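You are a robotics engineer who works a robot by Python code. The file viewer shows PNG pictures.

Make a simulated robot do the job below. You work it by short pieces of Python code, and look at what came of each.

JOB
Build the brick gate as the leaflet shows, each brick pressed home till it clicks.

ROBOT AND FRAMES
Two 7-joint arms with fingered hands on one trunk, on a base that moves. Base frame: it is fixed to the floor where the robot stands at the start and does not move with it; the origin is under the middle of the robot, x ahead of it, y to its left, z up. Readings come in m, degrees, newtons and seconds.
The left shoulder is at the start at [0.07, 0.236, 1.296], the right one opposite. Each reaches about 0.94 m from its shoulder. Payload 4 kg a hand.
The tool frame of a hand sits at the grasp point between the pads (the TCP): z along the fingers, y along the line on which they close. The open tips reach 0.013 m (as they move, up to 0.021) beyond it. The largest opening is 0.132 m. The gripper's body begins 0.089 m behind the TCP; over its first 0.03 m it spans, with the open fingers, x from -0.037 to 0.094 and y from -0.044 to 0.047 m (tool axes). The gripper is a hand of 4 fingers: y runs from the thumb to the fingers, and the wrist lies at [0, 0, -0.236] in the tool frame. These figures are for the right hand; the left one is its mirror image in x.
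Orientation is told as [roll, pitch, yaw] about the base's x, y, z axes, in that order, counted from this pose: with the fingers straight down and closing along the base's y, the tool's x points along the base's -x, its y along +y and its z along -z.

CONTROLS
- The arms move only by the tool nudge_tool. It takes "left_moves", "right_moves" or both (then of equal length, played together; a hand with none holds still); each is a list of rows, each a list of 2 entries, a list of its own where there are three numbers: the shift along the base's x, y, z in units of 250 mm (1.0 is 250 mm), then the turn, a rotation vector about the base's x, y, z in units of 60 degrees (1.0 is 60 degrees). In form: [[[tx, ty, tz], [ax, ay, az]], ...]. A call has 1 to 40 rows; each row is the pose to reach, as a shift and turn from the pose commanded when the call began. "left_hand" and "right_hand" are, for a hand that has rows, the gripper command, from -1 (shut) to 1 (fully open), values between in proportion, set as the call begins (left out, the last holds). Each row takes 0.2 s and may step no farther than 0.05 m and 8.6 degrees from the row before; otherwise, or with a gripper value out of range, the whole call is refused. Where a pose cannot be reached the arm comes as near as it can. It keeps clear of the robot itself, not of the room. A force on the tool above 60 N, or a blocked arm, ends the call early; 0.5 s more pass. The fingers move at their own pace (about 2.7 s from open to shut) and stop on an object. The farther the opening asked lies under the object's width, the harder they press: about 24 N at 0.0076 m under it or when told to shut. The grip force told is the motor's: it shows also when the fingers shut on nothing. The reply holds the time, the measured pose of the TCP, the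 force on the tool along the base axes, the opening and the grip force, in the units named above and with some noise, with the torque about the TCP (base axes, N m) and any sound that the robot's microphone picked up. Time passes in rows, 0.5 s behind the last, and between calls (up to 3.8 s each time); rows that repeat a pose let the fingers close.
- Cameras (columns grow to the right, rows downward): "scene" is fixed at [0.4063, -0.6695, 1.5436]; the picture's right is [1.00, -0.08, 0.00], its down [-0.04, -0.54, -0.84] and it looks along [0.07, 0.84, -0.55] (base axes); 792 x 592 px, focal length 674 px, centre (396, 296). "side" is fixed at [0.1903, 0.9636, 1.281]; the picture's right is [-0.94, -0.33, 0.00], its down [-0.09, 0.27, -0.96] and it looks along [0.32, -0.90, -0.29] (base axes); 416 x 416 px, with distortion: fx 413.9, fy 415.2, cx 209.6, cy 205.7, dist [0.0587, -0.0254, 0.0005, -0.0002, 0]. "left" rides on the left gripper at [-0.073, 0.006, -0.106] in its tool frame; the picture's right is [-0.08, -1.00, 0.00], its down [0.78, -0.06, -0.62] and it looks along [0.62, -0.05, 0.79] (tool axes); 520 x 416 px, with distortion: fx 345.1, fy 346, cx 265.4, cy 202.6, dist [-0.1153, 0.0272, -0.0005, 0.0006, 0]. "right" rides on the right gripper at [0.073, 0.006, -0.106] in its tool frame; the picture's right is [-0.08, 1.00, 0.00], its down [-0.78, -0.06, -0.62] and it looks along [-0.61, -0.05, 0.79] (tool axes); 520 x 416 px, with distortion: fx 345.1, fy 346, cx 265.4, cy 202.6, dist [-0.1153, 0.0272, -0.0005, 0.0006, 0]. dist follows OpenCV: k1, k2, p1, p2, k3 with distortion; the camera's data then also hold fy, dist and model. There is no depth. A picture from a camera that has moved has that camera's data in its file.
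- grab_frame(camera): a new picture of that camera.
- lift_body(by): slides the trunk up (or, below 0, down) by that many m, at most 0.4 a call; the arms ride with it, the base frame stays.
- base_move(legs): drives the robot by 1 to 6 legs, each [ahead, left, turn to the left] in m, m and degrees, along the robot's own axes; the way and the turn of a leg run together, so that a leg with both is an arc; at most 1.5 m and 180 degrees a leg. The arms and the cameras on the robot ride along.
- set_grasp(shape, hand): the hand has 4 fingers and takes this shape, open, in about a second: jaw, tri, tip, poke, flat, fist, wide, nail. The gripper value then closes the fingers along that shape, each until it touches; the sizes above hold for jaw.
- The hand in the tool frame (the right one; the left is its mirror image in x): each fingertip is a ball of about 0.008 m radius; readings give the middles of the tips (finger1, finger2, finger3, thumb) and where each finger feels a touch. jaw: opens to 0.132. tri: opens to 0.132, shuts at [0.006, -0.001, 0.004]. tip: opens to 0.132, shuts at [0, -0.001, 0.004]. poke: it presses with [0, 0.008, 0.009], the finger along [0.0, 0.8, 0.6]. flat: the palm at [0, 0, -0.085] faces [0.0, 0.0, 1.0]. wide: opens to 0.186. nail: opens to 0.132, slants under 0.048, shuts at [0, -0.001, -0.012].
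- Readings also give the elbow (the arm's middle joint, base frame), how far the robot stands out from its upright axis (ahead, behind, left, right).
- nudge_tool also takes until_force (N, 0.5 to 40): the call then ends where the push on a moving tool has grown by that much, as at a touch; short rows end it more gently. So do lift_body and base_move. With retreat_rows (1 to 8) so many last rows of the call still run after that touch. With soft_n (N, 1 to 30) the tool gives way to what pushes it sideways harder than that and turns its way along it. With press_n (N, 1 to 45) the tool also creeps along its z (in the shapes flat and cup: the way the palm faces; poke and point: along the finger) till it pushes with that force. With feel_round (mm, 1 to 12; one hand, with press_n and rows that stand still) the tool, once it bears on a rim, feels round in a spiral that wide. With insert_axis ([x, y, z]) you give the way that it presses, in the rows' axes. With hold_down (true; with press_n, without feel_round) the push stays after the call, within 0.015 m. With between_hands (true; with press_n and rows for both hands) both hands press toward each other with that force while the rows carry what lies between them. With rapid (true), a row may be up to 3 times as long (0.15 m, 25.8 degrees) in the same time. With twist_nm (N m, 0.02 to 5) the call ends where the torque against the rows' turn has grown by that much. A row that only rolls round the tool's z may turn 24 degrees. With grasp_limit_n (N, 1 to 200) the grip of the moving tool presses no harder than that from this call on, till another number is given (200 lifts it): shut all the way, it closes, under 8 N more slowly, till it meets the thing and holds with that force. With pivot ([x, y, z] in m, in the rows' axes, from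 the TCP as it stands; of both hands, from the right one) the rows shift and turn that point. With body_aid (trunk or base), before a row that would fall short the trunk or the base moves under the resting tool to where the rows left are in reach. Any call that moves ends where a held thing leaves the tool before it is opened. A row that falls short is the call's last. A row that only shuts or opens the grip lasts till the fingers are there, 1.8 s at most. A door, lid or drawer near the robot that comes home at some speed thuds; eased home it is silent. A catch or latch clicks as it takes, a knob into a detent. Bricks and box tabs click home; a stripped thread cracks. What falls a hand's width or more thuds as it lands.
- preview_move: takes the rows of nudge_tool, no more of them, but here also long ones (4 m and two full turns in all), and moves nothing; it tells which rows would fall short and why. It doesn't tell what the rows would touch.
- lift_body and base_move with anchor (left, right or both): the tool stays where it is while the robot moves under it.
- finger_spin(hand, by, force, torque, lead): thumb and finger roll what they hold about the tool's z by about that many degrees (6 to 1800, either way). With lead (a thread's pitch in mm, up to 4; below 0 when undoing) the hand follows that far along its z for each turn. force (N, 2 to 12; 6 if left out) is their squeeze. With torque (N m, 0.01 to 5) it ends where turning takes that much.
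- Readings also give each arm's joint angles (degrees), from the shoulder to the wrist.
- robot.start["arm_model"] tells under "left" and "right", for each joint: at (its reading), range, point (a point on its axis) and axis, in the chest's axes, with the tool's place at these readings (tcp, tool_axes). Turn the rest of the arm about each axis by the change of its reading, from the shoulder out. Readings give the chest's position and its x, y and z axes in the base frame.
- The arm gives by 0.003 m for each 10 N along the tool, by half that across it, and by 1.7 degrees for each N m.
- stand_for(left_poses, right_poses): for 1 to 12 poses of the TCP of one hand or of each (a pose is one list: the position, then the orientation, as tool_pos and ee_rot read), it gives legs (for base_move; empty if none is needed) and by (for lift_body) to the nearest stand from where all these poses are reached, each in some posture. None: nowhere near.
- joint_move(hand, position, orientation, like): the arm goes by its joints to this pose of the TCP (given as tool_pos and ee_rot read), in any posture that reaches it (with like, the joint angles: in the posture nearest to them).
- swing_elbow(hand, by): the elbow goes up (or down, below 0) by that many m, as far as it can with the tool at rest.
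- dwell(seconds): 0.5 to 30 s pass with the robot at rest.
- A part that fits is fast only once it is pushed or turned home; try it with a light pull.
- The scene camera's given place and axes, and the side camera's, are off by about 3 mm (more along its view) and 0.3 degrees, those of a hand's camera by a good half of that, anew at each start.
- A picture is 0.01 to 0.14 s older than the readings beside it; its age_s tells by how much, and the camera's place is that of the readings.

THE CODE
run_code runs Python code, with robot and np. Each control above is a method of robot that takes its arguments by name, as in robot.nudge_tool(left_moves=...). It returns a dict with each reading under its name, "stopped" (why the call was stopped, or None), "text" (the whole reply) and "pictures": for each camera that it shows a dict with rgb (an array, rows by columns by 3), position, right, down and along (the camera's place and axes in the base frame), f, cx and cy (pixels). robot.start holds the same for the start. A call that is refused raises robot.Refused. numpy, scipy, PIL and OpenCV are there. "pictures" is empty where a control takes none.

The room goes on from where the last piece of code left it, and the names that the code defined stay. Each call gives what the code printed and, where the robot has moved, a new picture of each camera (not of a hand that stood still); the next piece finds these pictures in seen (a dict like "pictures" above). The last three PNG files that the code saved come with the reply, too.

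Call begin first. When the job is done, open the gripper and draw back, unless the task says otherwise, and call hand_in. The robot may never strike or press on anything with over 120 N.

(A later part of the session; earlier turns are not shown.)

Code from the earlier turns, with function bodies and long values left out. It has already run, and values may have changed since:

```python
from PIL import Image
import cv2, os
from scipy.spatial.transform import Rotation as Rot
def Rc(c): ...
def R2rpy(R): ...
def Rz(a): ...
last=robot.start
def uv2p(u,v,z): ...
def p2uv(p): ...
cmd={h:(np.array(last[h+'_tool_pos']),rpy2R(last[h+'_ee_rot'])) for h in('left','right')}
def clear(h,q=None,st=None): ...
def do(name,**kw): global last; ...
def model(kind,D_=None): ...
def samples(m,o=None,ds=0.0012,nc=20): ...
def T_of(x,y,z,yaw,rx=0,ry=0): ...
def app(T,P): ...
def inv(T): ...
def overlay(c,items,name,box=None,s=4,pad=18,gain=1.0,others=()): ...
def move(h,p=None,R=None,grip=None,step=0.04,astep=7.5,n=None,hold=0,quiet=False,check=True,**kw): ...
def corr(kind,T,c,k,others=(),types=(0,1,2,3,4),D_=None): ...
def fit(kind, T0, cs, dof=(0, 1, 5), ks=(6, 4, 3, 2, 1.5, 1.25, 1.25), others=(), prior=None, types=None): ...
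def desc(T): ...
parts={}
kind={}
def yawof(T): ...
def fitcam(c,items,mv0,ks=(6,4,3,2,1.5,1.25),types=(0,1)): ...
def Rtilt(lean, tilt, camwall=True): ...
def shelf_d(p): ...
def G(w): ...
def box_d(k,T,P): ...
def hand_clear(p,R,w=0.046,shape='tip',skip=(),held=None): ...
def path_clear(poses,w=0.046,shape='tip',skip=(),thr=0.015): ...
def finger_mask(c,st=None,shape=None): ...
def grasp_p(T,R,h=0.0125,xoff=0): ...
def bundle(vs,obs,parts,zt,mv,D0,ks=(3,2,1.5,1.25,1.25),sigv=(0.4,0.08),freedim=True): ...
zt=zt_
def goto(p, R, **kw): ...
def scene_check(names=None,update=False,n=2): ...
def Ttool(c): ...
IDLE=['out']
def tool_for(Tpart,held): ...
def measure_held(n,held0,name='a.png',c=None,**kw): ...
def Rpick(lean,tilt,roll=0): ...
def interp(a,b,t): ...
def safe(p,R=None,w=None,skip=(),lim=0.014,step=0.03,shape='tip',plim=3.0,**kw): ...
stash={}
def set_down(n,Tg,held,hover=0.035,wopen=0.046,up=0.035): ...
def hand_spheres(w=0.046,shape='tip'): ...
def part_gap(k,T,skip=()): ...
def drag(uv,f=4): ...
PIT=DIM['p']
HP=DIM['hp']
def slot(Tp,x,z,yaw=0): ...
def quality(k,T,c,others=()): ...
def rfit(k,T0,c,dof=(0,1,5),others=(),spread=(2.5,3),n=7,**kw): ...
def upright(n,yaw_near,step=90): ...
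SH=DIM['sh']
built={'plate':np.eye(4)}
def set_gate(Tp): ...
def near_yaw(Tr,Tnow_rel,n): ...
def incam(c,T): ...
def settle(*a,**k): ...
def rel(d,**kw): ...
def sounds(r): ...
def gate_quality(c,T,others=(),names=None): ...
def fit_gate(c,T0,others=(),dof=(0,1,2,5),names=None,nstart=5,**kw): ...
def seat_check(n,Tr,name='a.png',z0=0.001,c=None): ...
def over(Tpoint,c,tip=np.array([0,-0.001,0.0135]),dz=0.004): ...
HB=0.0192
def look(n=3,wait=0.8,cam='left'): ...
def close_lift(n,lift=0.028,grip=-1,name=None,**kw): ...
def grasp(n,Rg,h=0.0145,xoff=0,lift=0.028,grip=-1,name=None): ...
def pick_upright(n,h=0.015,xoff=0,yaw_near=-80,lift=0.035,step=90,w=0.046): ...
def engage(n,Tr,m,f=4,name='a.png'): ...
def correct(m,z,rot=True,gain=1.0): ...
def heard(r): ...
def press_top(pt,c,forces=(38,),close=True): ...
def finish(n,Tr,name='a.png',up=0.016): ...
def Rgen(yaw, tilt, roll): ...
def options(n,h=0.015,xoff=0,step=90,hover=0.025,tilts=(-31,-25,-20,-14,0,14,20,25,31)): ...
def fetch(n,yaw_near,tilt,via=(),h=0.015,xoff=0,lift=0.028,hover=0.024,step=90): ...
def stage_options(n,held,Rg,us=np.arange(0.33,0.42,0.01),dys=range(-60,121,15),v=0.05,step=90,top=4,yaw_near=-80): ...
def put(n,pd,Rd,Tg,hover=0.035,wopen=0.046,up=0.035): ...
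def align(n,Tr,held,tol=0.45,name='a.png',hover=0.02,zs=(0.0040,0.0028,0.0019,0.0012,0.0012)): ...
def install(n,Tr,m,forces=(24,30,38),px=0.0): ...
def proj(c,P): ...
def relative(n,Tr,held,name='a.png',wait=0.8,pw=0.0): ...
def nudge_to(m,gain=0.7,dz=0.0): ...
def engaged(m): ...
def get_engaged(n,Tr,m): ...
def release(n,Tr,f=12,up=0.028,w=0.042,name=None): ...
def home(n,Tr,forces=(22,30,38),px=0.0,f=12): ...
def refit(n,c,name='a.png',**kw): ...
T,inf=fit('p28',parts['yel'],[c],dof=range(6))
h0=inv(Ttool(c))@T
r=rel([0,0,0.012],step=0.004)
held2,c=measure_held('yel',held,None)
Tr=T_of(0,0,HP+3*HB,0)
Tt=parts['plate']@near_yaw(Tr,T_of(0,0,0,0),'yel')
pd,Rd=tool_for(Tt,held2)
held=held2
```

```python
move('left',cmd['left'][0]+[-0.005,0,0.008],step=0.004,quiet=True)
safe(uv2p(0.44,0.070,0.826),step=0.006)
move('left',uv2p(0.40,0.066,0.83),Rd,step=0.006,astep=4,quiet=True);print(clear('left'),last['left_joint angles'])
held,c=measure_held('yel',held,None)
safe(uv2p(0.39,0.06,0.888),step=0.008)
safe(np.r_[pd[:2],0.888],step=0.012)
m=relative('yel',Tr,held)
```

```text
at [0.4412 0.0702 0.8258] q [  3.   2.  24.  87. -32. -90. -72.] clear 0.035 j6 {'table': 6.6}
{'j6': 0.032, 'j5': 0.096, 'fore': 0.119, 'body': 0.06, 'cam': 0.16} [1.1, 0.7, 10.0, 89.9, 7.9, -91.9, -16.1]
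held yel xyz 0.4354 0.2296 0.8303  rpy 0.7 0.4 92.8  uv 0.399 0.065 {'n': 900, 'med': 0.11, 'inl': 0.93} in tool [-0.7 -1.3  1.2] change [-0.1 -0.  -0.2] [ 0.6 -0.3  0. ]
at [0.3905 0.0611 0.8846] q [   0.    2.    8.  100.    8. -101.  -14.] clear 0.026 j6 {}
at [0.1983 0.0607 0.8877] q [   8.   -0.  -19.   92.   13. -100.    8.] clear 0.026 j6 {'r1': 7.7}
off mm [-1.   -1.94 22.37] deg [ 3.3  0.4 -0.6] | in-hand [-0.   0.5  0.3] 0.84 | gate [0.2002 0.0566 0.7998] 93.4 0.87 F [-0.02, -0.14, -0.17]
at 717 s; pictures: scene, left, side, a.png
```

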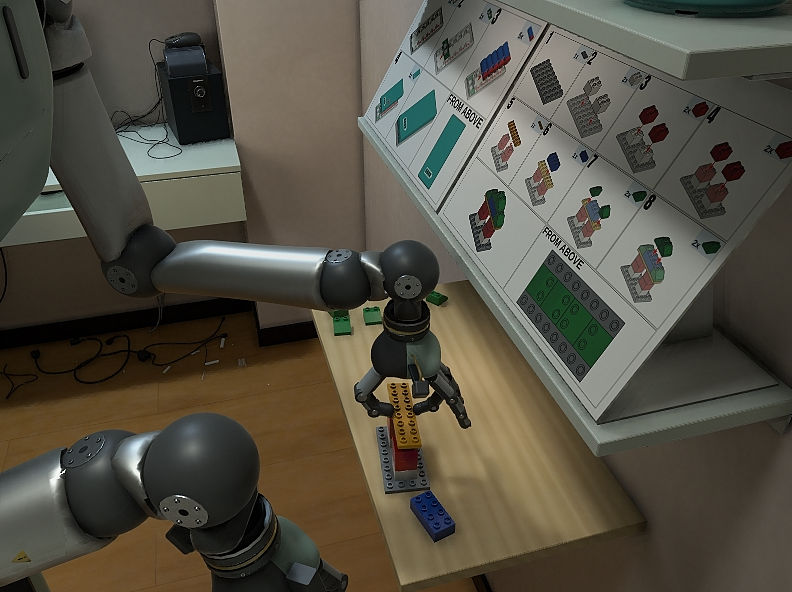

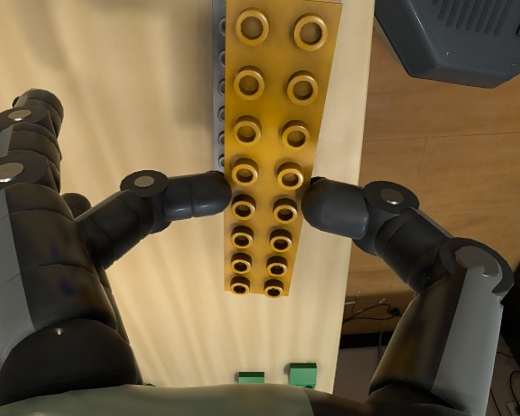

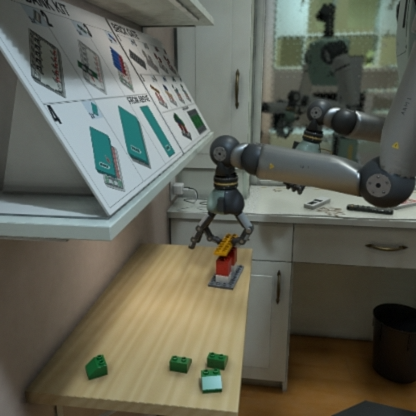

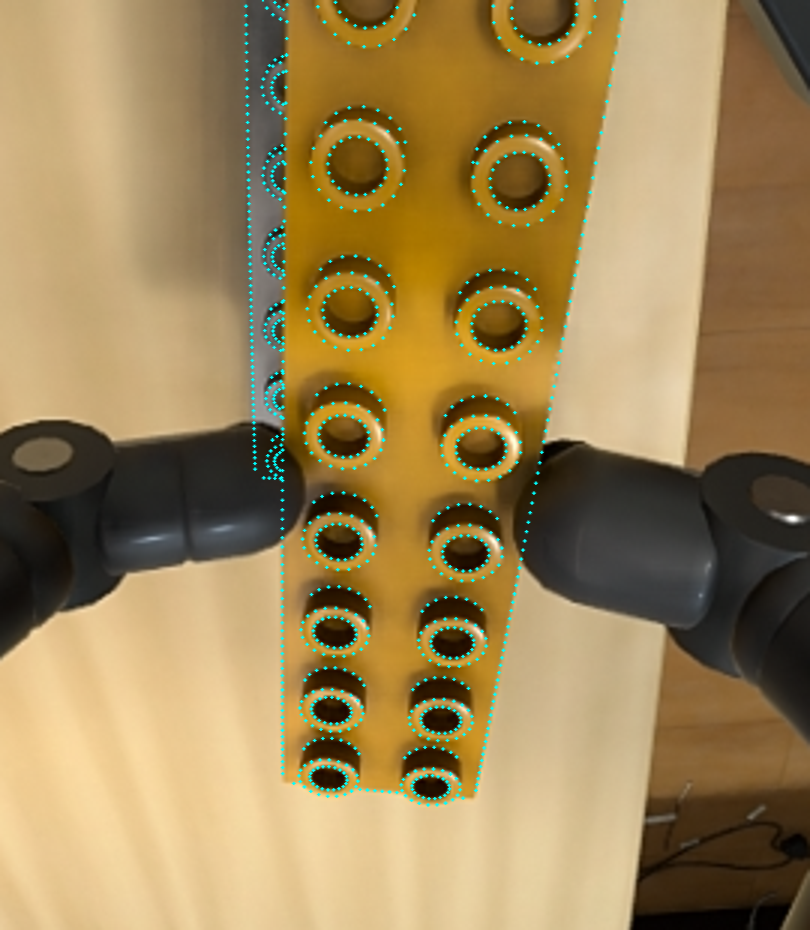

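```python
def updT(T,v):
    T2=T.copy();T2[:3,3]+=np.array(v[:3])/1000;T2[:3,:3]=Rot.from_rotvec(np.radians(v[3:])).as_matrix()@T[:3,:3];return T2
def movecam(c,dT):
    c2=dict(c);c2['position']=app(dT,np.array(c['position']));c2['right'],c2['down'],c2['along']=Rc(c)@dT[:3,:3].T;return c2
def arm_mask(c):
    # hide the left hand's fingers and body in a fixed camera
    Hh,W=c['rgb'].shape[:2];mk=np.ones((Hh,W),np.uint8);p,R=cmd['left'];ft=np.array(last['left_fingertips'])
    for i,t in enumerate(ft):
        s=1 if i<3 else -1
        pts=[t,t+[0,s*0.022,-0.008],[t[0],s*0.058,-0.048],[t[0],s*0.028,-0.09]] if abs(t[1])<0.07 else [t,[t[0],0.028,-0.09]]
        for a,b in zip(pts[:-1],pts[1:]):
            for tt in np.linspace(0,1,8):
                q=R@(np.array(a)*(1-tt)+np.array(b)*tt)+p;uv=proj(c,q);cv2.circle(mk,(int(round(uv[0])),int(round(uv[1]))),int(c['f']*0.011/np.linalg.norm(q-c['position'])+1),0,-1)
    for q,r_ in((p+R@[0,0,-0.112],0.048),(p+R@[-0.078,0.006,-0.108],0.02)):
        uv=proj(c,q);cv2.circle(mk,(int(round(uv[0])),int(round(uv[1]))),int(c['f']*r_/np.linalg.norm(q-c['position'])+1),0,-1)
    return mk.astype(float)
def joint(n,Tr,held,Tp0,name='a.png',cams=('scene','side'),nf=4,wait=0.8):
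    c=look(3,wait);cs=[look(nf,0,k) for k in cams]
    for k in cs: k['mask']=arm_mask(k)
    Th,inf=fit(kind[n],Ttool(c)@held,[c],dof=range(6),ks=(3,2,1.5,1.25,1.25));h=inv(Ttool(c))@Th
    Ps={k:app(built[k],samples(model(kind[k]))[0]) for k in built};Pn=samples(model(kind[n]))[0]
    # unknowns: gate x,y,yaw; shift and turn of the hand (camera and part together); 2 image offsets per fixed camera; roll and depth slack of the part
    x=np.zeros(9+2*len(cs)+2);vw=(Th[:3,3]-c['position']);vw/=np.linalg.norm(vw)
    def unpack(x):
        Tp=updT(Tp0,[x[0],x[1],0,0,0,x[2]]);Tn=updT(Th,x[3:9]);ch=movecam(c,Tn@inv(Th))
        Tn=updT(Tn,np.r_[vw*x[-1],Th[:3,0]*x[-2]]);cf=[]
        for i,k in enumerate(cs):
            k2=dict(k);k2['cx']=k['cx']+x[9+2*i];k2['cy']=k['cy']+x[10+2*i];cf.append(k2)
        return Tp,Tn,ch,cf
    for kk in (3,2,1.5,1.25,1.25):
        Tp,Tn,ch,cf=unpack(x);G_=[(kind[k],Tp@built[k]) for k in built];C=[]
        for ci,cam in enumerate([ch]+cf):
            ty=(0,1,2,3,4) if ci==0 else (0,1)
            for j,k in enumerate(built): C.append((ci,k,corr(*G_[j],cam,kk*(1.5 if ci==0 and kk>1.5 else 1),G_[:j]+G_[j+1:]+[(kind[n],Tn)],ty)))
            if ci: C.append((ci,None,corr(kind[n],Tn,cam,kk,G_,(0,1,3))))
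        def res(x):
            Tp,Tn,ch,cf=unpack(x);cams_=[ch]+cf
            o=[((proj(cams_[ci],app(Tp,Ps[k][i]) if k else app(Tn,Pn[i]))-q)*nn).sum(1)*w for ci,k,(i,q,nn,w) in C if len(i)]
            return np.concatenate(o)
        def pri(x): return np.r_[x[:3]/[2,2,0.4],x[3:9]/[.7,.7,.7,.1,.1,.1],x[9:-2]/0.7,x[-2:]/[1.0,0.3]]*0.8
        for _ in range(4):
            r0=res(x);E=np.eye(len(x))*1e-3;J=np.stack([(res(x+e)-r0)/1e-3 for e in E],1);Jp=np.stack([(pri(x+e)-pri(x))/1e-3 for e in E],1)
            W=1/np.sqrt(1+(r0/max(0.3,kk/4))**2);A=np.vstack([J*W[:,None],Jp]);x=x-np.linalg.lstsq(A,np.r_[r0*W,pri(x)],rcond=None)[0]
    Tp,Tn,ch,cf=unpack(x);Tt=Tp@near_yaw(Tr,inv(Tp)@Tn,n)
    Ep=Tp[:3,:3].T@(Tn[:3,3]-Tt[:3,3])*1000;ang=np.degrees(Rot.from_matrix(Tp[:3,:3].T@Tn[:3,:3]@Tt[:3,:3].T@Tp[:3,:3]).as_rotvec())
    print('off mm',Ep.round(2),'deg',ang.round(1),'| in-hand',((h-held)[:3,3]*1000).round(1),'gate',p2uv(Tp[:3,3])[:2].round(4),round(yawof(Tp),2),'x',x[3:].round(1),'med',np.median(np.abs(res(x))).round(2),'F',last.get('left_mean force'))
    if name:
        it=[(kind[n],Tn)]+[(kind[k],Tp@built[k]) for k in built];ims=[overlay(ch,it,None,s=2.4,box=(150,0,380,320))]+[overlay(k,it,None,s=None,pad=12) for k in cf]
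        ims=[cv2.resize(i,(int(i.shape[1]*768/i.shape[0]),768),interpolation=cv2.INTER_AREA) for i in ims];Image.fromarray(np.hstack(ims)).save(name)
    set_gate(Tp);c2=dict(c);c2['tool']=(c['tool'][0]+Tn[:3,3]-Th[:3,3],c['tool'][1])
    return dict(c=c2,Th=Tn,Tt=Tt,Tp=Tp,held=h,off=Ep,ang=ang)
Tp0=T_of(*uv2p(0.2005,0.057,zt),92.8)
m=joint('yel',Tr,held,Tp0)
```

```text
off mm [-0.67 -1.3  21.37] deg [ 1.7  0.3 -0.3] | in-hand [-0.   0.1  0.5] gate [0.1996 0.057 ] 93.14 x [ 0.4 -0.3 -0.8 -0.  -0.1 -0.   0.3 -0.1 -0.1 -0.1 -0.4  0.2] med 0.21 F [-0.2, -0.19, -0.02]
at 718 s; pictures: scene, side, a.png
```

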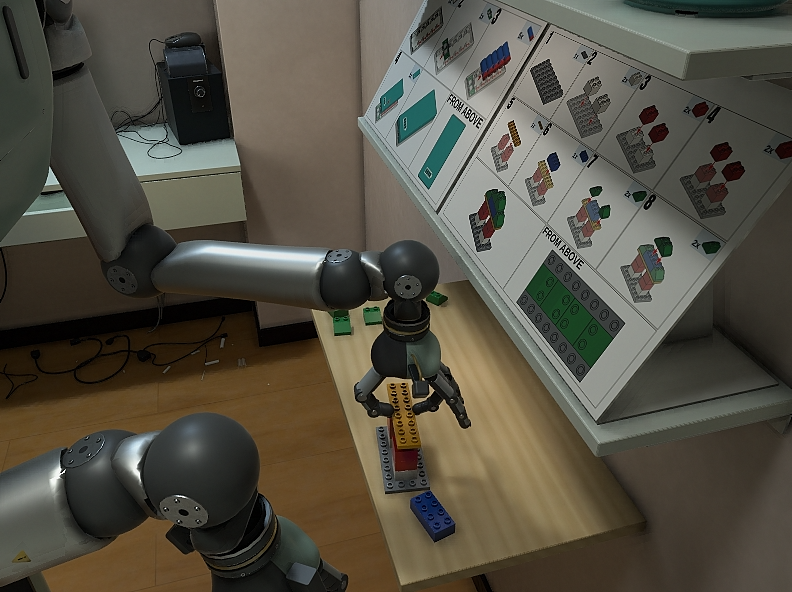

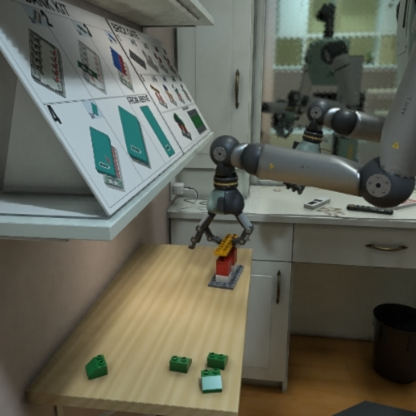

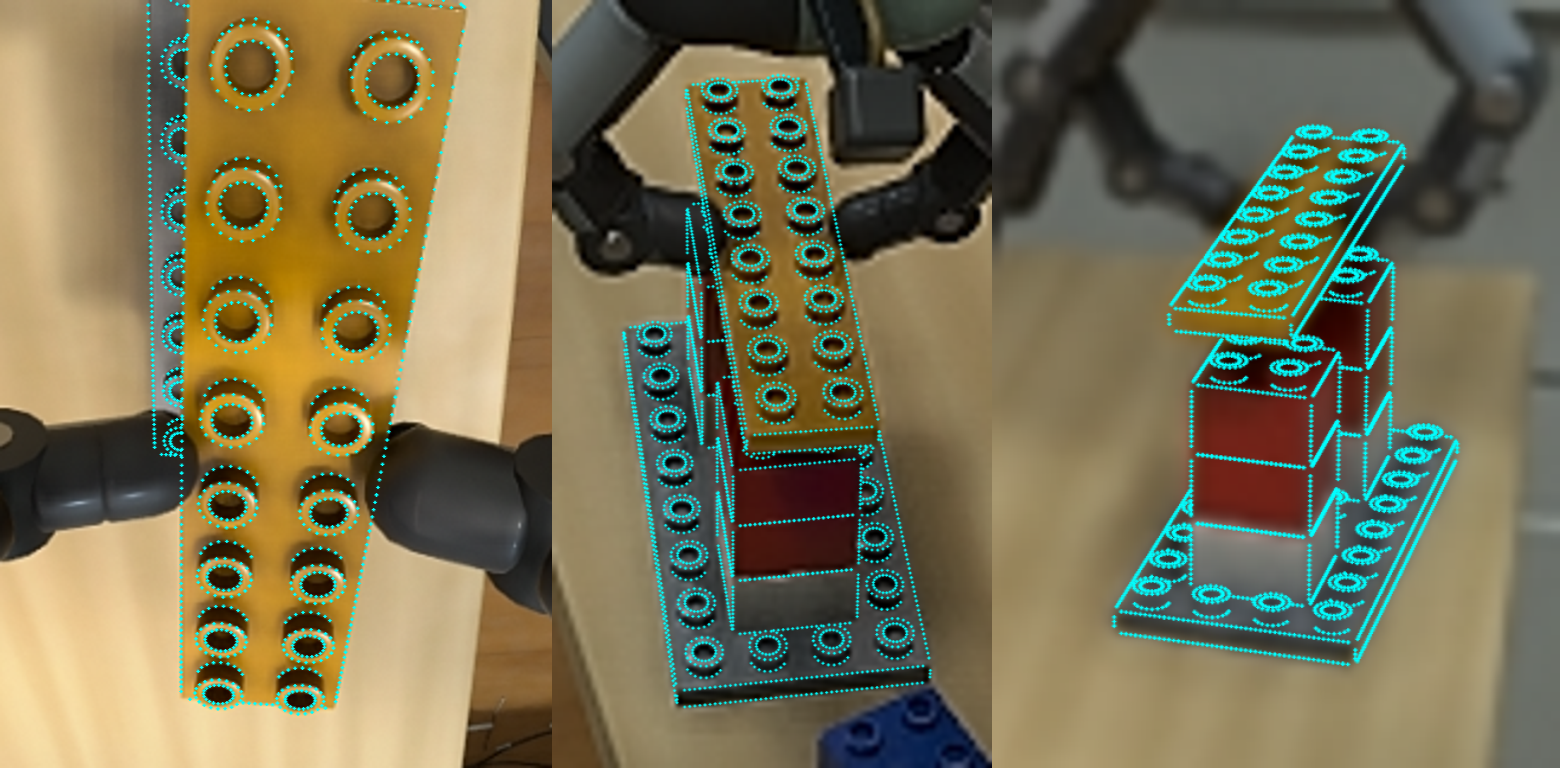

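```python
correct(m,0.011,rot=True,gain=0.9)
m=joint('yel',Tr,m['held'],m['Tp'],None)
correct(m,0.008,rot='yaw',gain=0.7)
m=joint('yel',Tr,m['held'],m['Tp'],None)
correct(m,0.0062,rot='yaw',gain=0.65)
m=joint('yel',Tr,m['held'],m['Tp'])
```

```text
asked (plate axes) [  0.6    1.22 -10.33] [0.9, 0.2, 0.4] None
off mm [ 0.32 -0.91 11.16] deg [0.4 0.1 0.1] | in-hand [ 0. -0.  0.] gate [0.2    0.0577] 93.04 x [-0.1 -0.6 -1.3  0.  -0.   0.1 -0.1  0.2  0.1 -0.2 -0.1  0.1] med 0.21 F [-0.2, 0.07, -0.02]
  asked (plate axes) [-0.23  0.64 -3.16] [-0.6, 0.1, 0.8] None
off mm [-0.38  0.55  8.13] deg [-2.8  0.1  0.2] | in-hand [ 0.  -0.6 -0.1] gate [0.1995 0.0572] 93.0 x [ 0.4 -0.2  0.6  0.  -0.   0.1  0.2 -0.1  0.  -0.2 -0.2  0.1] med 0.21 F [0.09, 0.3, -0.22]
  asked (plate axes) [ 0.24 -0.36 -1.93] [-0.1, -0.6, -0.2] None
off mm [0.27 0.34 5.61] deg [-2.8  0.1  0.2] | in-hand [0.  0.1 0.1] gate [0.1989 0.0572] 92.98 x [ 0.2 -0.1 -0.3  0.  -0.1  0.1  0.1 -0.4 -0.1 -0.  -0.7  0.1] med 0.2 F [-0.12, -0.29, -0.15]
at 724 s; pictures: scene, left, side, a.png
```

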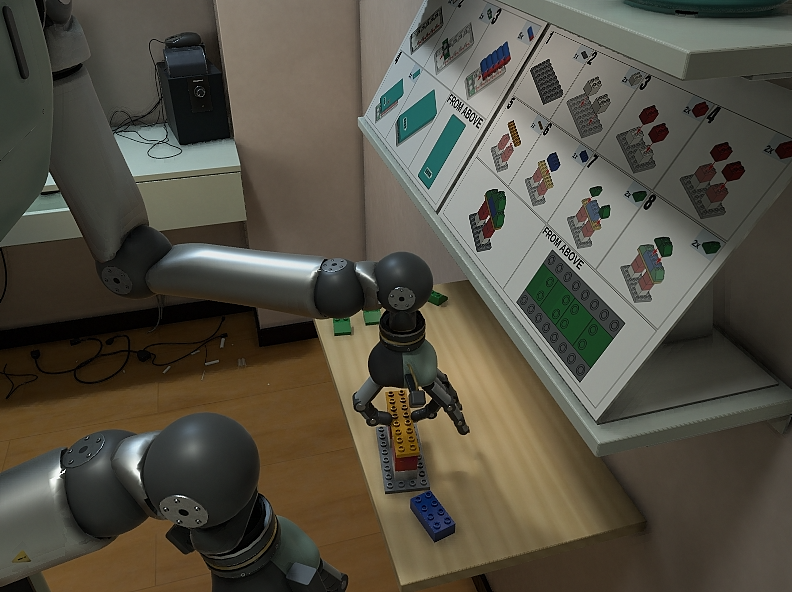

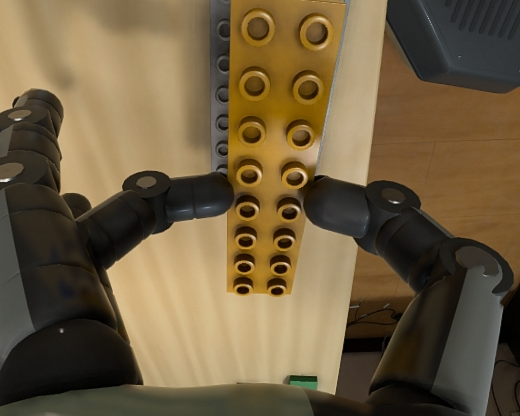

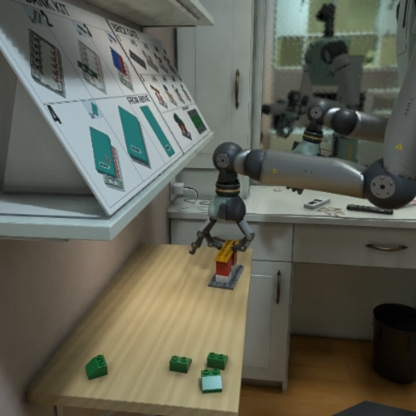

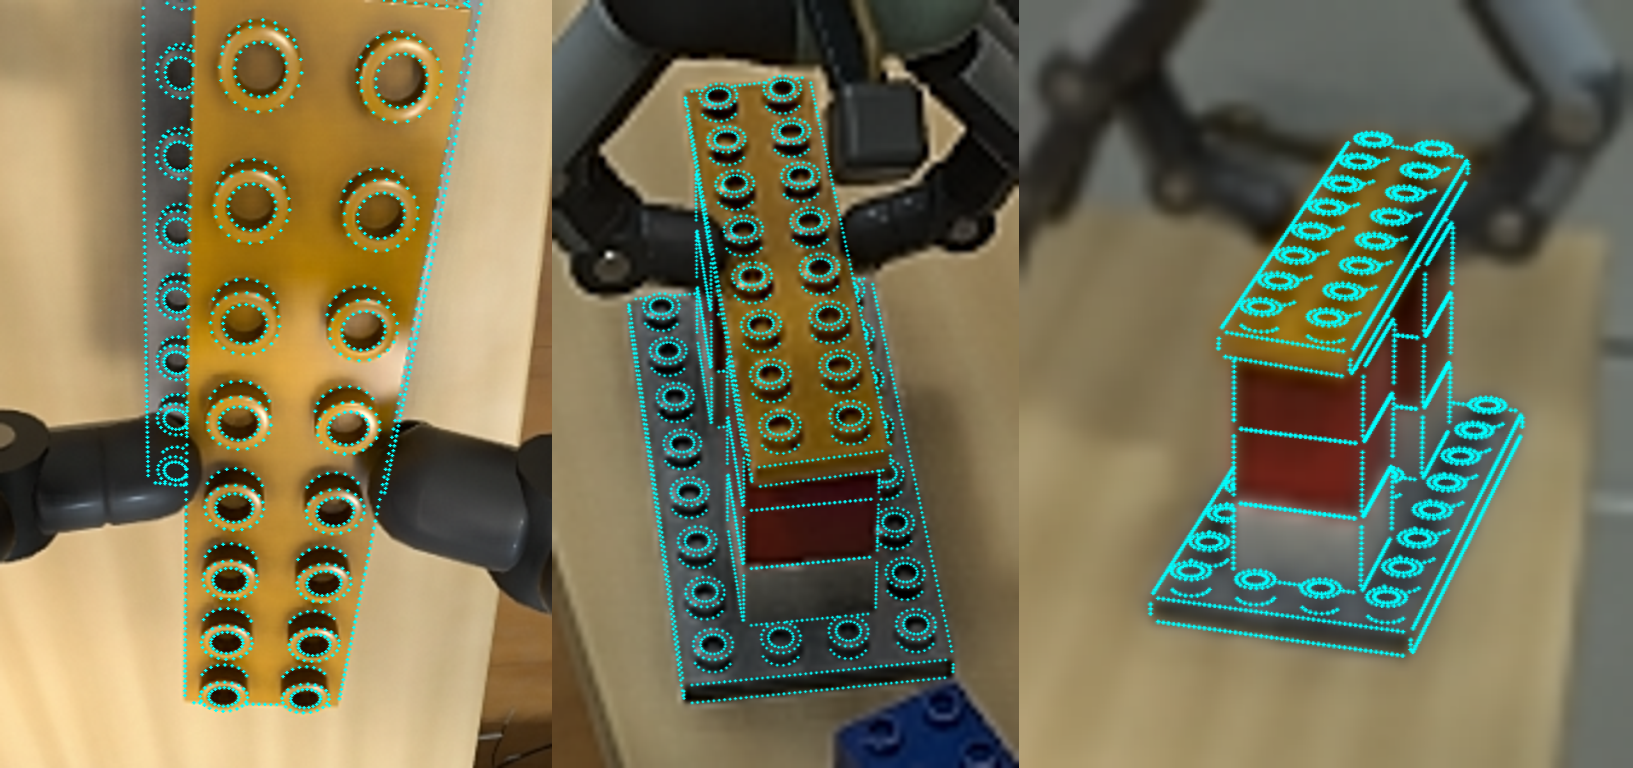

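```python
d=-m['Tp'][:3,:3]@np.r_[m['off'][:2]*0.4,0]/1000
r=rel(d+[0,0,-0.006],step=0.0005,until_force=3);print(r.get('left_touch'))
m=joint('yel',Tr,m['held'],m['Tp'])
```

```text
left t 726.6 pos [0.4696, 0.0337, 0.8684] rot [0.8, 0.3, -86.9] F [-0.5, 0.0, -0.2] w 0.024 gf 5.4 stop stopped in row 9 (left hand): the force on the tool changed by as much as was asked; the commanded pose now lies on the row's line, as far along as the tool got
   >> ["stopped in row 9 (left hand): the force on the tool changed by as much as was asked; the commanded pose now lies on the row's line, as far along as the tool got"]
   err mm [0.6 0.5 3.4] deg [ 0.  -0.1  0. ] q [6.5, -0.3, -19.5, 90.2, 12.9, -96.0, 8.5] {'j6': 0.032, 'j5': 0.098, 'fore': 0.12, 'body': 0.041, 'cam': 0.13}
[None, [0.0, 0.0138, -0.004], None, [0.0003, -0.0177, -0.0028]]
off mm [ 1.39 -0.03  3.24] deg [-1.8 -0.3  0. ] | in-hand [-0.   0.3 -0.1] gate [0.1991 0.0569] 93.18 x [ 0.3  0.3 -0.9  0.1 -0.   0.1  0.  -0.5 -0.1  0.1 -0.6  0.2] med 0.21 F [-0.12, 0.12, -0.26]
at 727 s; pictures: scene, side, a.png
```

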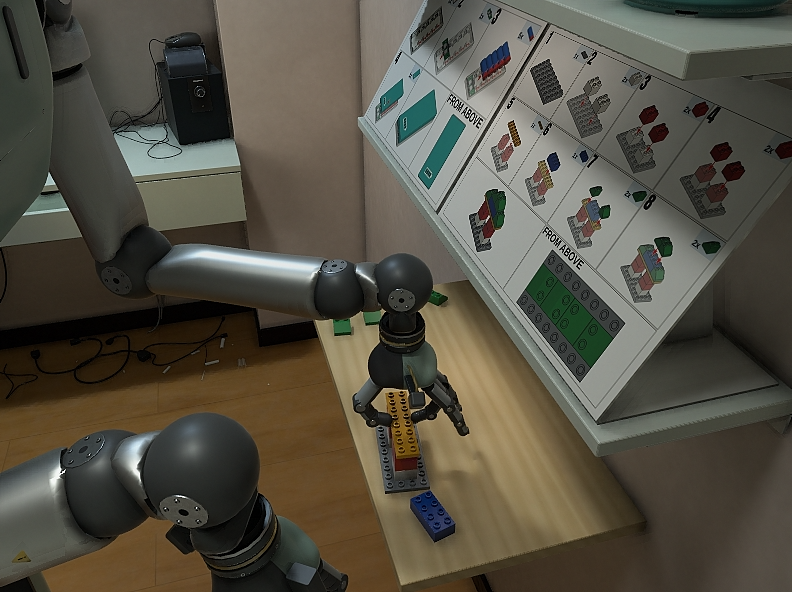

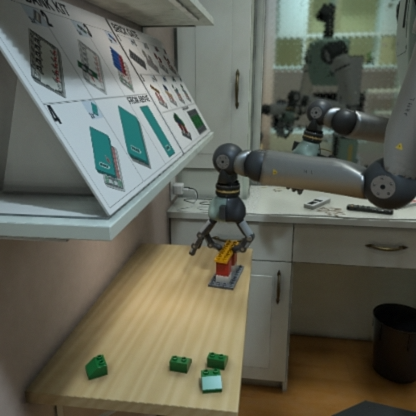

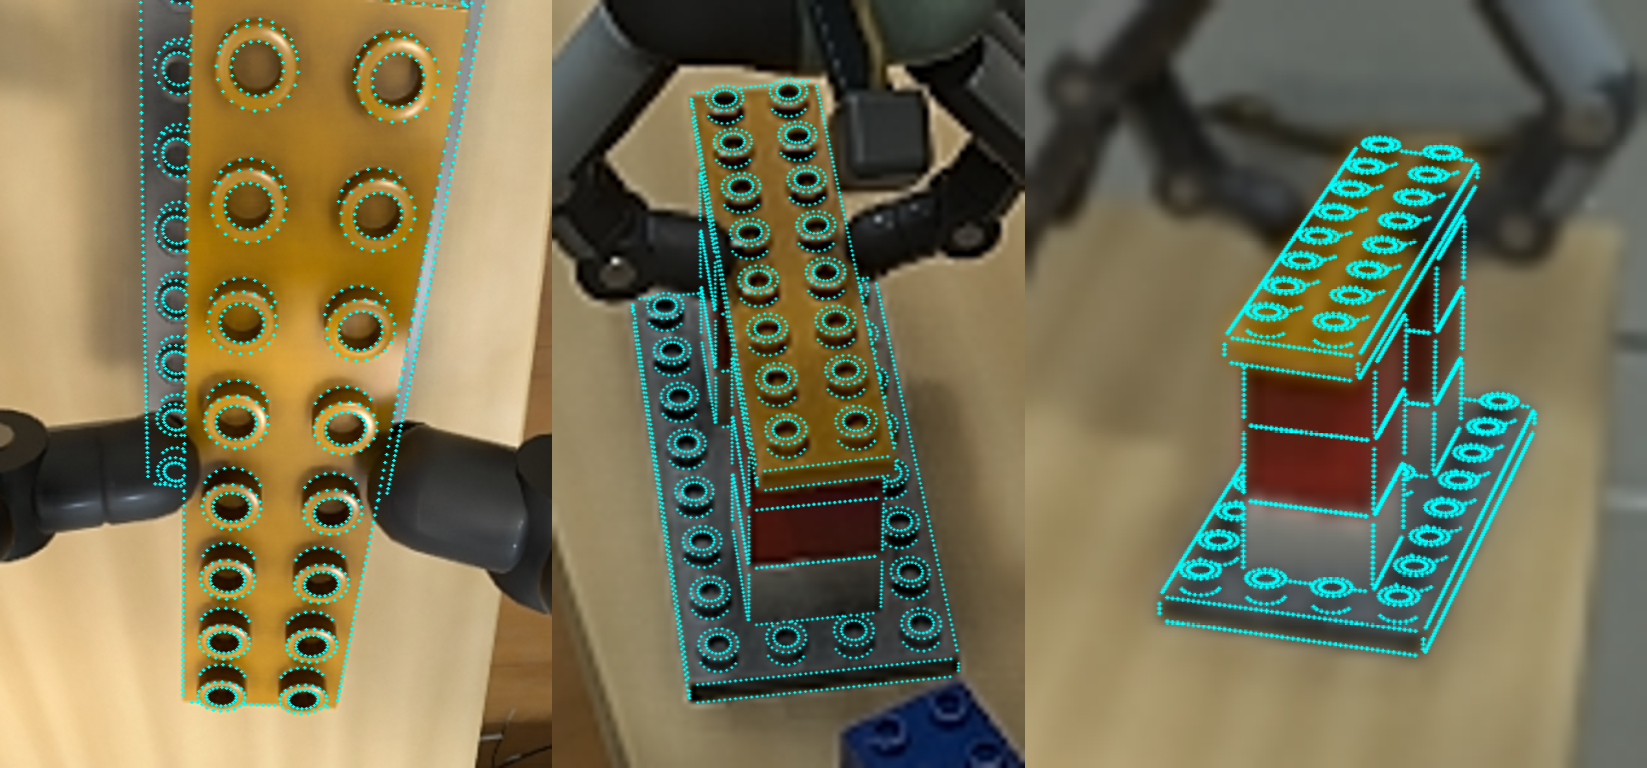

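```python
r=move('left',hold=7,press_n=4);print(r.get('left_touch'),r.get('left_mean force'))
m=joint('yel',Tr,m['held'],m['Tp'])
```

```text
left t 729.1 pos [0.4701, 0.0349, 0.8675] rot [0.7, 0.3, -86.8] F [-0.8, 1.1, 3.8] w 0.0243 gf 5.0 stop None
   err mm [ 1.6  0.7 -1.7] deg [-0.2 -0.1  0.1] q [6.5, -0.3, -19.5, 90.0, 12.9, -95.8, 8.5] {'j6': 0.034, 'j5': 0.1, 'fore': 0.121, 'body': 0.042, 'cam': 0.132}
[None, [0.0005, 0.0136, -0.004], None, [0.0, -0.0179, -0.0038]] [-0.49, 0.99, 3.76]
off mm [-0.04 -0.07  3.31] deg [-1.1 -0.1 -0.1] | in-hand [ 0.1  0.  -0.4] gate [0.1998 0.057 ] 93.21 x [ 0.3 -0.3 -0.7 -0.  -0.   0.1  0.1 -0.2 -0.  -0.  -0.5  0.1] med 0.19 F [-0.92, 1.21, 3.8]
at 730 s; pictures: scene, side, a.png
```

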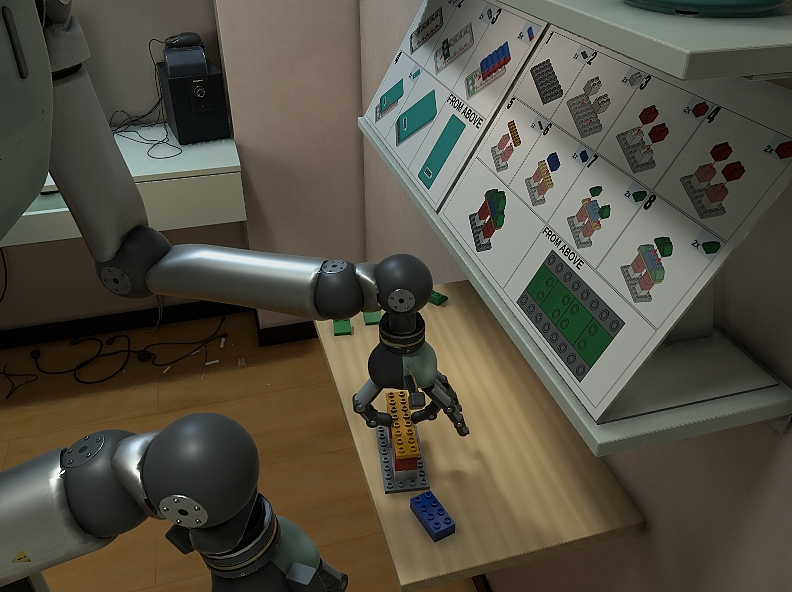

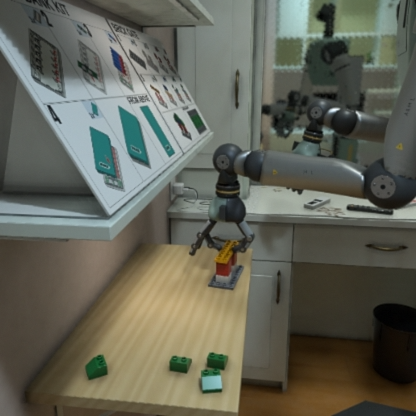

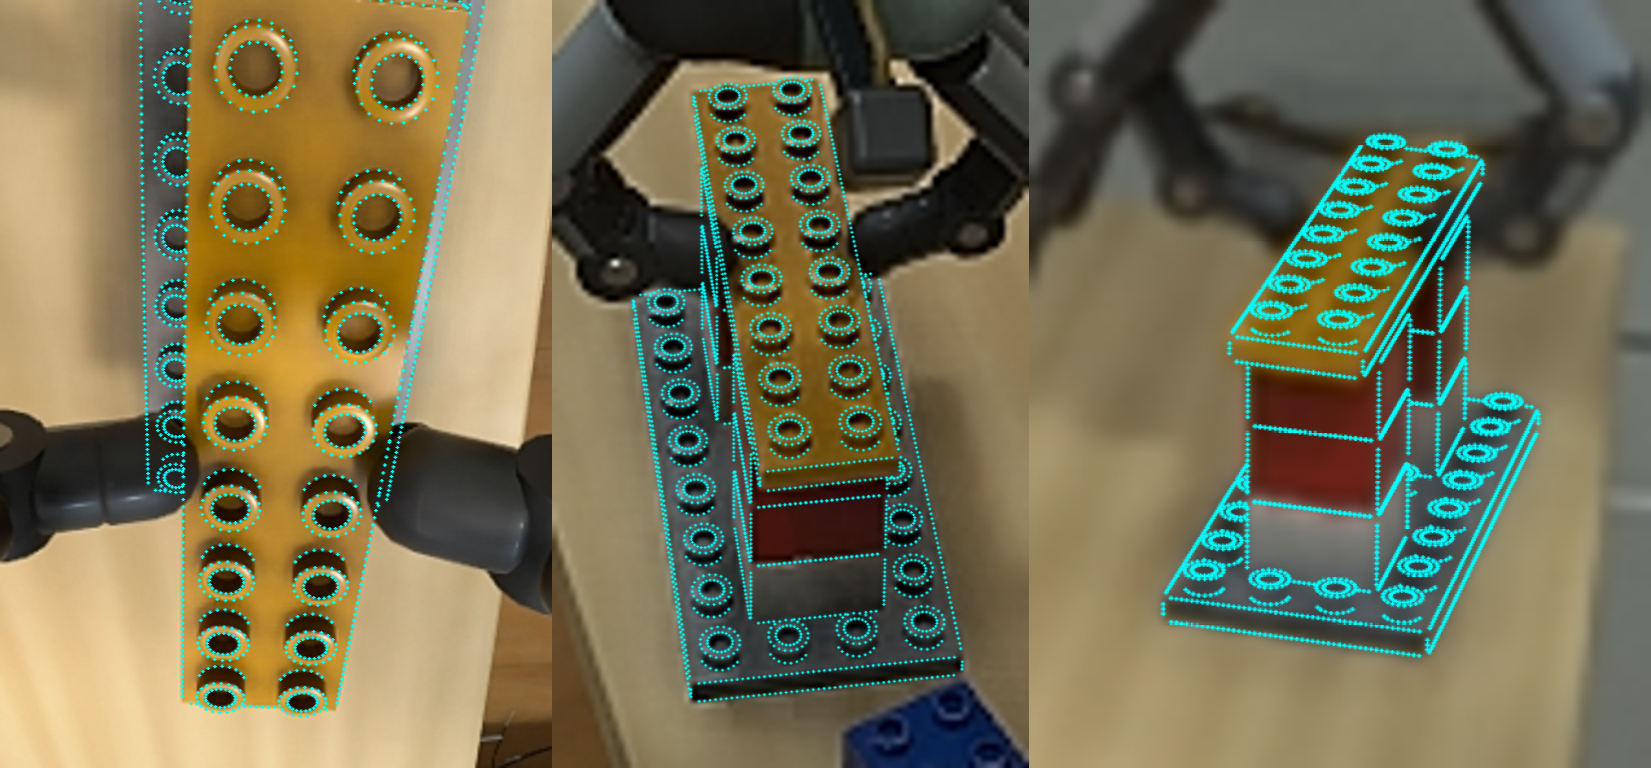

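```python
r=move('left',grip=G(0.043),hold=5,grasp_limit_n=200);print(r['left_fingertips'])
rel([0,0,0.036],step=0.005,quiet=True)
r=do('set_grasp',shape='tip',hand='left');print(r['left_fingertips'],clear('left'))
move('left',grip=G(0.05),hold=8,quiet=True)
def part_on_gate(n,Tr,name='a.png'):
    # hand camera plus fixed cameras, for a part that rests on the gate
    c=look(3,0.5);T0=parts['plate']@Tr;T0[2,3]+=0.0015
    T,inf=rfit(kind[n],T0,c,dof=(0,1,2,5),spread=(1.0,0.5),n=3)
    return joint(n,Tr,inv(Ttool(c))@T,parts['plate'],name,wait=0)
m=part_on_gate('yel',Tr)
```

```text
left t 732.9 pos [0.47, 0.0346, 0.8678] rot [0.7, 0.3, -87.0] F [-1.1, -0.4, -0.4] w 0.0417 gf 0.1 stop None
   err mm [ 1.4  0.5 -0.9] deg [-0.1 -0.  -0.1] q [6.5, -0.3, -19.6, 90.2, 13.0, -95.9, 8.6] {'j6': 0.032, 'j5': 0.098, 'fore': 0.12, 'body': 0.041, 'cam': 0.13}
[[-0.0228, 0.1033, -0.0128], [-0.0004, 0.0303, -0.0111], [0.0228, 0.1031, -0.0119], [-0.0003, -0.0314, -0.0122]]
[[-0.0228, 0.1033, -0.0128], [-0.0002, 0.0722, 0.0056], [0.0228, 0.1031, -0.0119], [0.0, -0.0718, 0.0052]] {'j6': 0.032, 'j5': 0.095, 'fore': 0.117, 'body': 0.027, 'cam': 0.103}
off mm [ 0.   -0.06  3.31] deg [-1.1 -0.1 -0.1] | in-hand [0.  0.1 0.1] gate [0.2    0.0573] 93.18 x [-0.  -0.7 -0.4 -0.  -0.   0.1  0.   0.1  0.2 -0.1 -0.5  0.1] med 0.2 F [-0.28, -0.5, 0.15]
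at 740 s; pictures: scene, left, side, a.png
```

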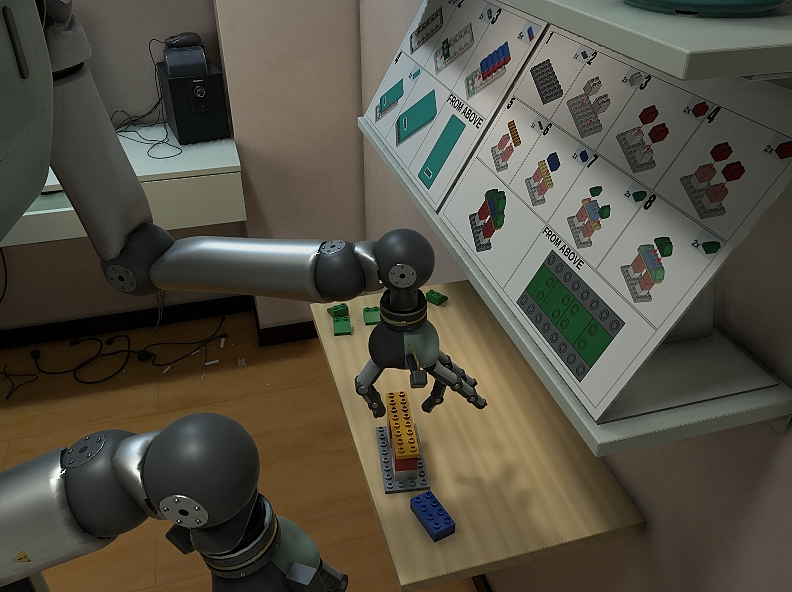

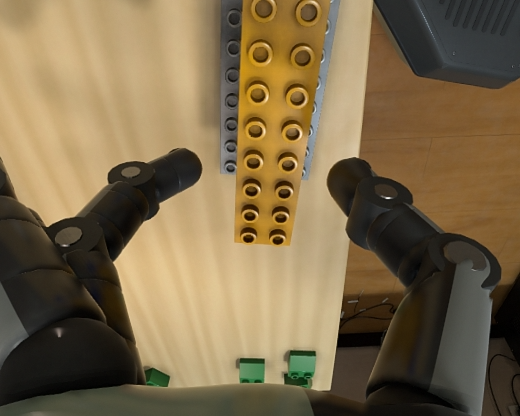

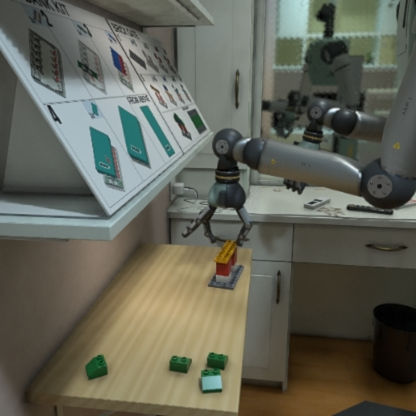

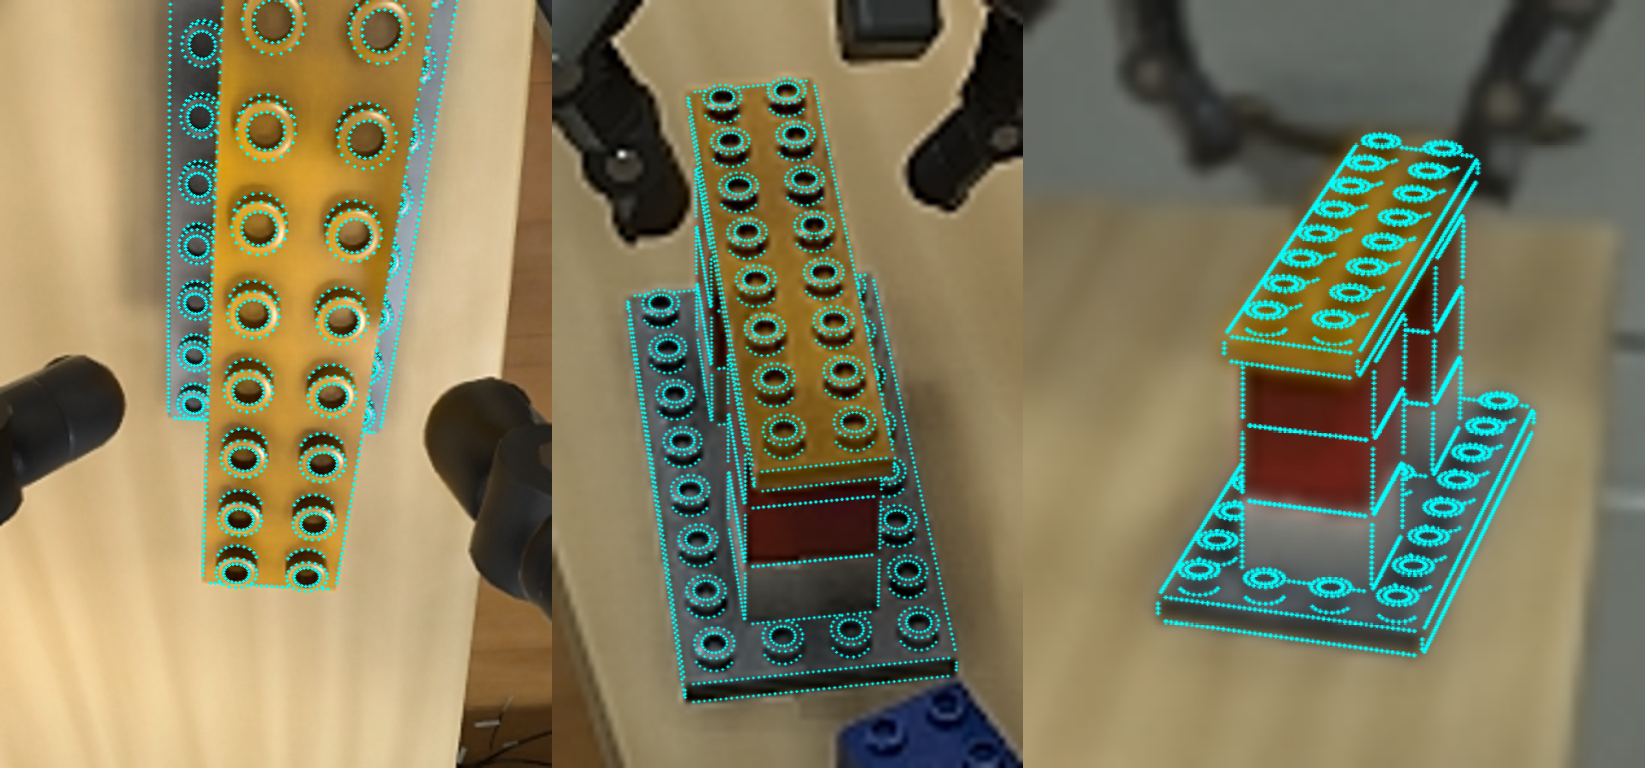

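```python
H_=press_top(app(m['Tp']@Tr,np.array([0,0,HP+SH+0.003])),m['c'],(28,38));print(H_)
rel([0,0,0.014],step=0.004,quiet=True)
move('left',grip=G(0.05),hold=6,quiet=True)
m=part_on_gate('yel',Tr)
```

```text
press 28 reached [1.9, 0.5, 2.5] sank 4.5 ['heard: click']
['heard: click']
off mm [ 0.23 -0.09 -0.41] deg [-0.8  0.  -0.1] | in-hand [-0.   0.  -0.1] gate [0.1982 0.0575] 93.15 x [-0.2  0.1 -0.3  0.1 -0.   0.1 -0.2 -0.6  0.1  0.1 -0.7  0.1] med 0.2 F [0.0, -0.33, -0.28]
at 756 s; pictures: scene, left, side, a.png
```

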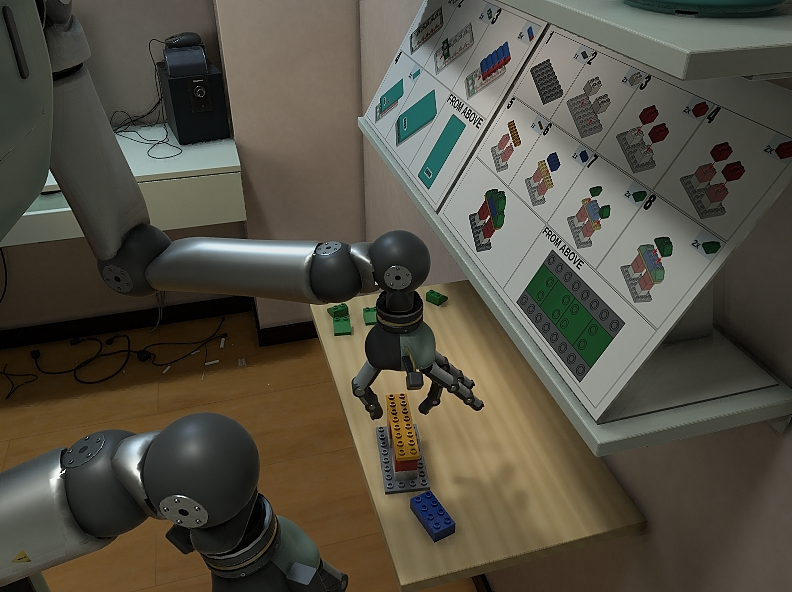

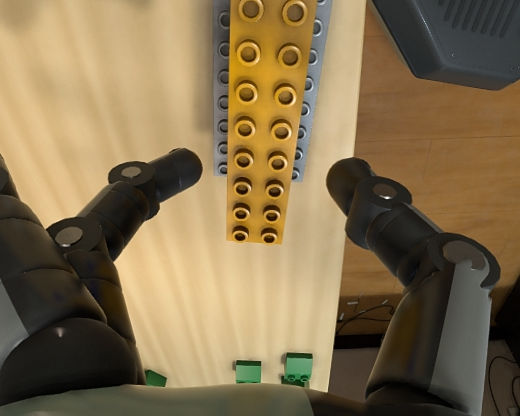

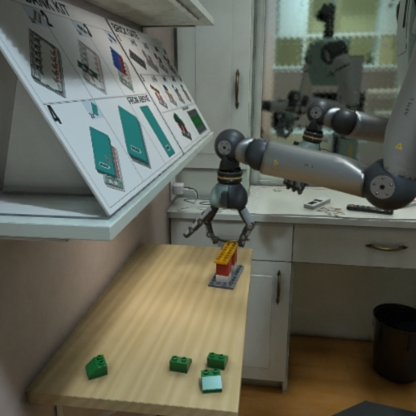

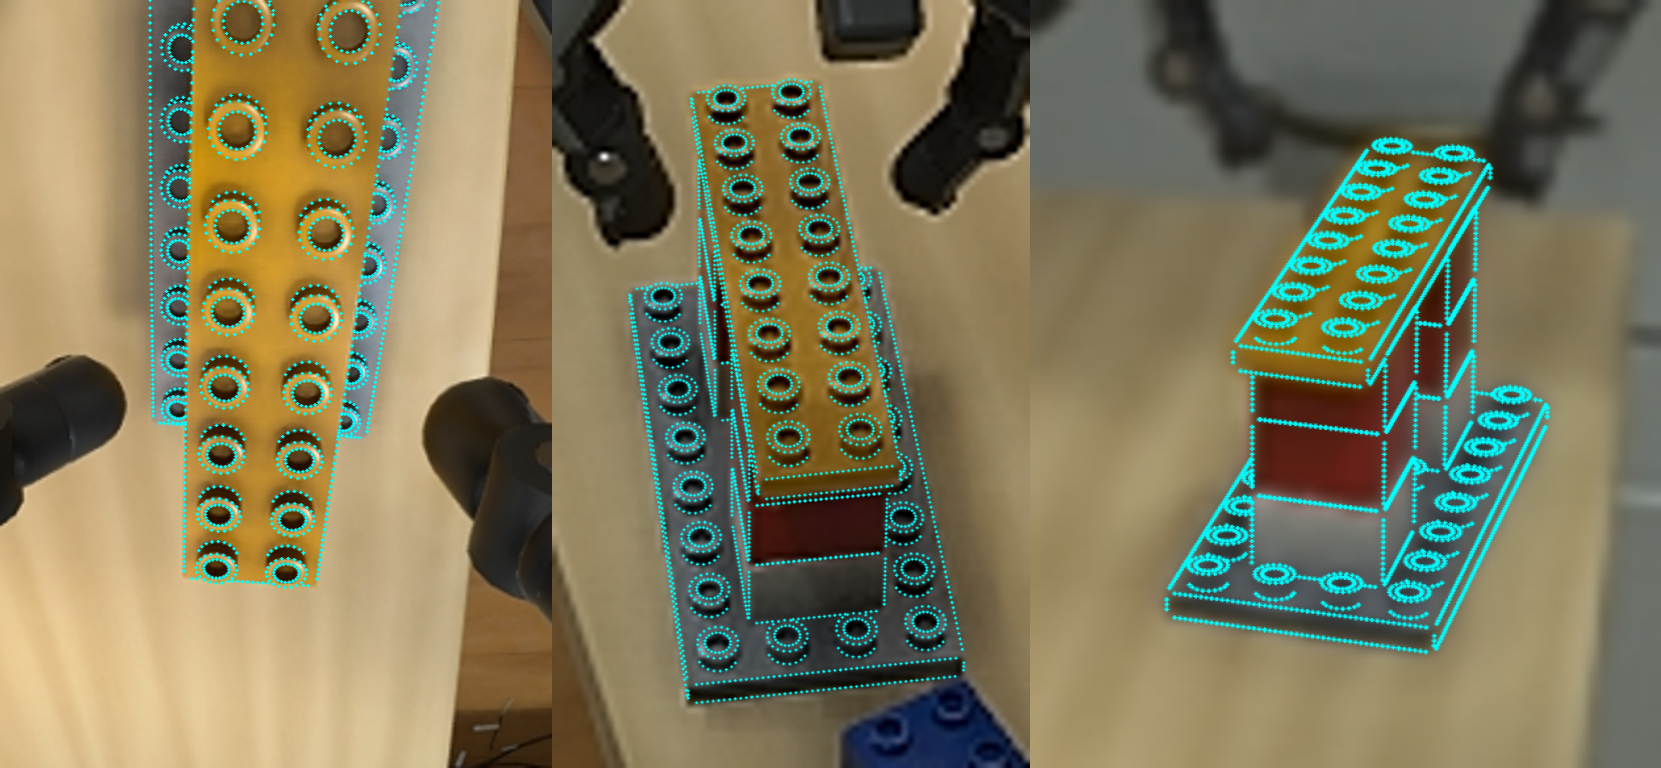

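```python
for px in (2,-2):
    top=app(parts['plate']@Tr,np.array([px*PIT,0,HP+SH]))
    move('left',np.r_[top[:2],cmd['left'][0][2]],quiet=True,step=0.01)
    c=look(1,0.5)
    print(px,press_top(top,c,(24,),close=(px==2)))
    rel([0,0,0.014],step=0.004,quiet=True)
move('left',np.r_[parts['plate'][:2,3],cmd['left'][0][2]],grip=G(0.05),hold=4,step=0.01,quiet=True)
m=part_on_gate('yel',Tr,None)
Tr=T_of(0,0,HP+3*HB-0.0003,0);built['yel']=Tr.copy();set_gate(parts['plate']);ZY=Tr[2,3]+HP
options('blue',h=0.014,step=180,tilts=(0,))
```

```text
press 24 reached [0.5, 0.2, 2.4] sank 0.1 []
2 []
press 24 reached [0.2, 0.2, 2.4] sank -0.6 []
-2 []
off mm [ 0.12 -0.1  -0.13] deg [-0.9 -0.  -0.1] | in-hand [-0.  0. -0.] gate [0.197  0.0596] 93.14 x [-0.2  0.1  0.6  0.  -0.   0.1 -0.1 -0.6  0.  -0.  -0.8 -0. ] med 0.21 F [-0.32, -0.22, 0.45]
   -245 0 shelf 26 table 6 plate 34 ik 0.0 19 0.025
   -65 0 shelf 28 table 6 yel 31 ik 0.0 15 0.041
at 781 s; pictures: scene, side
```

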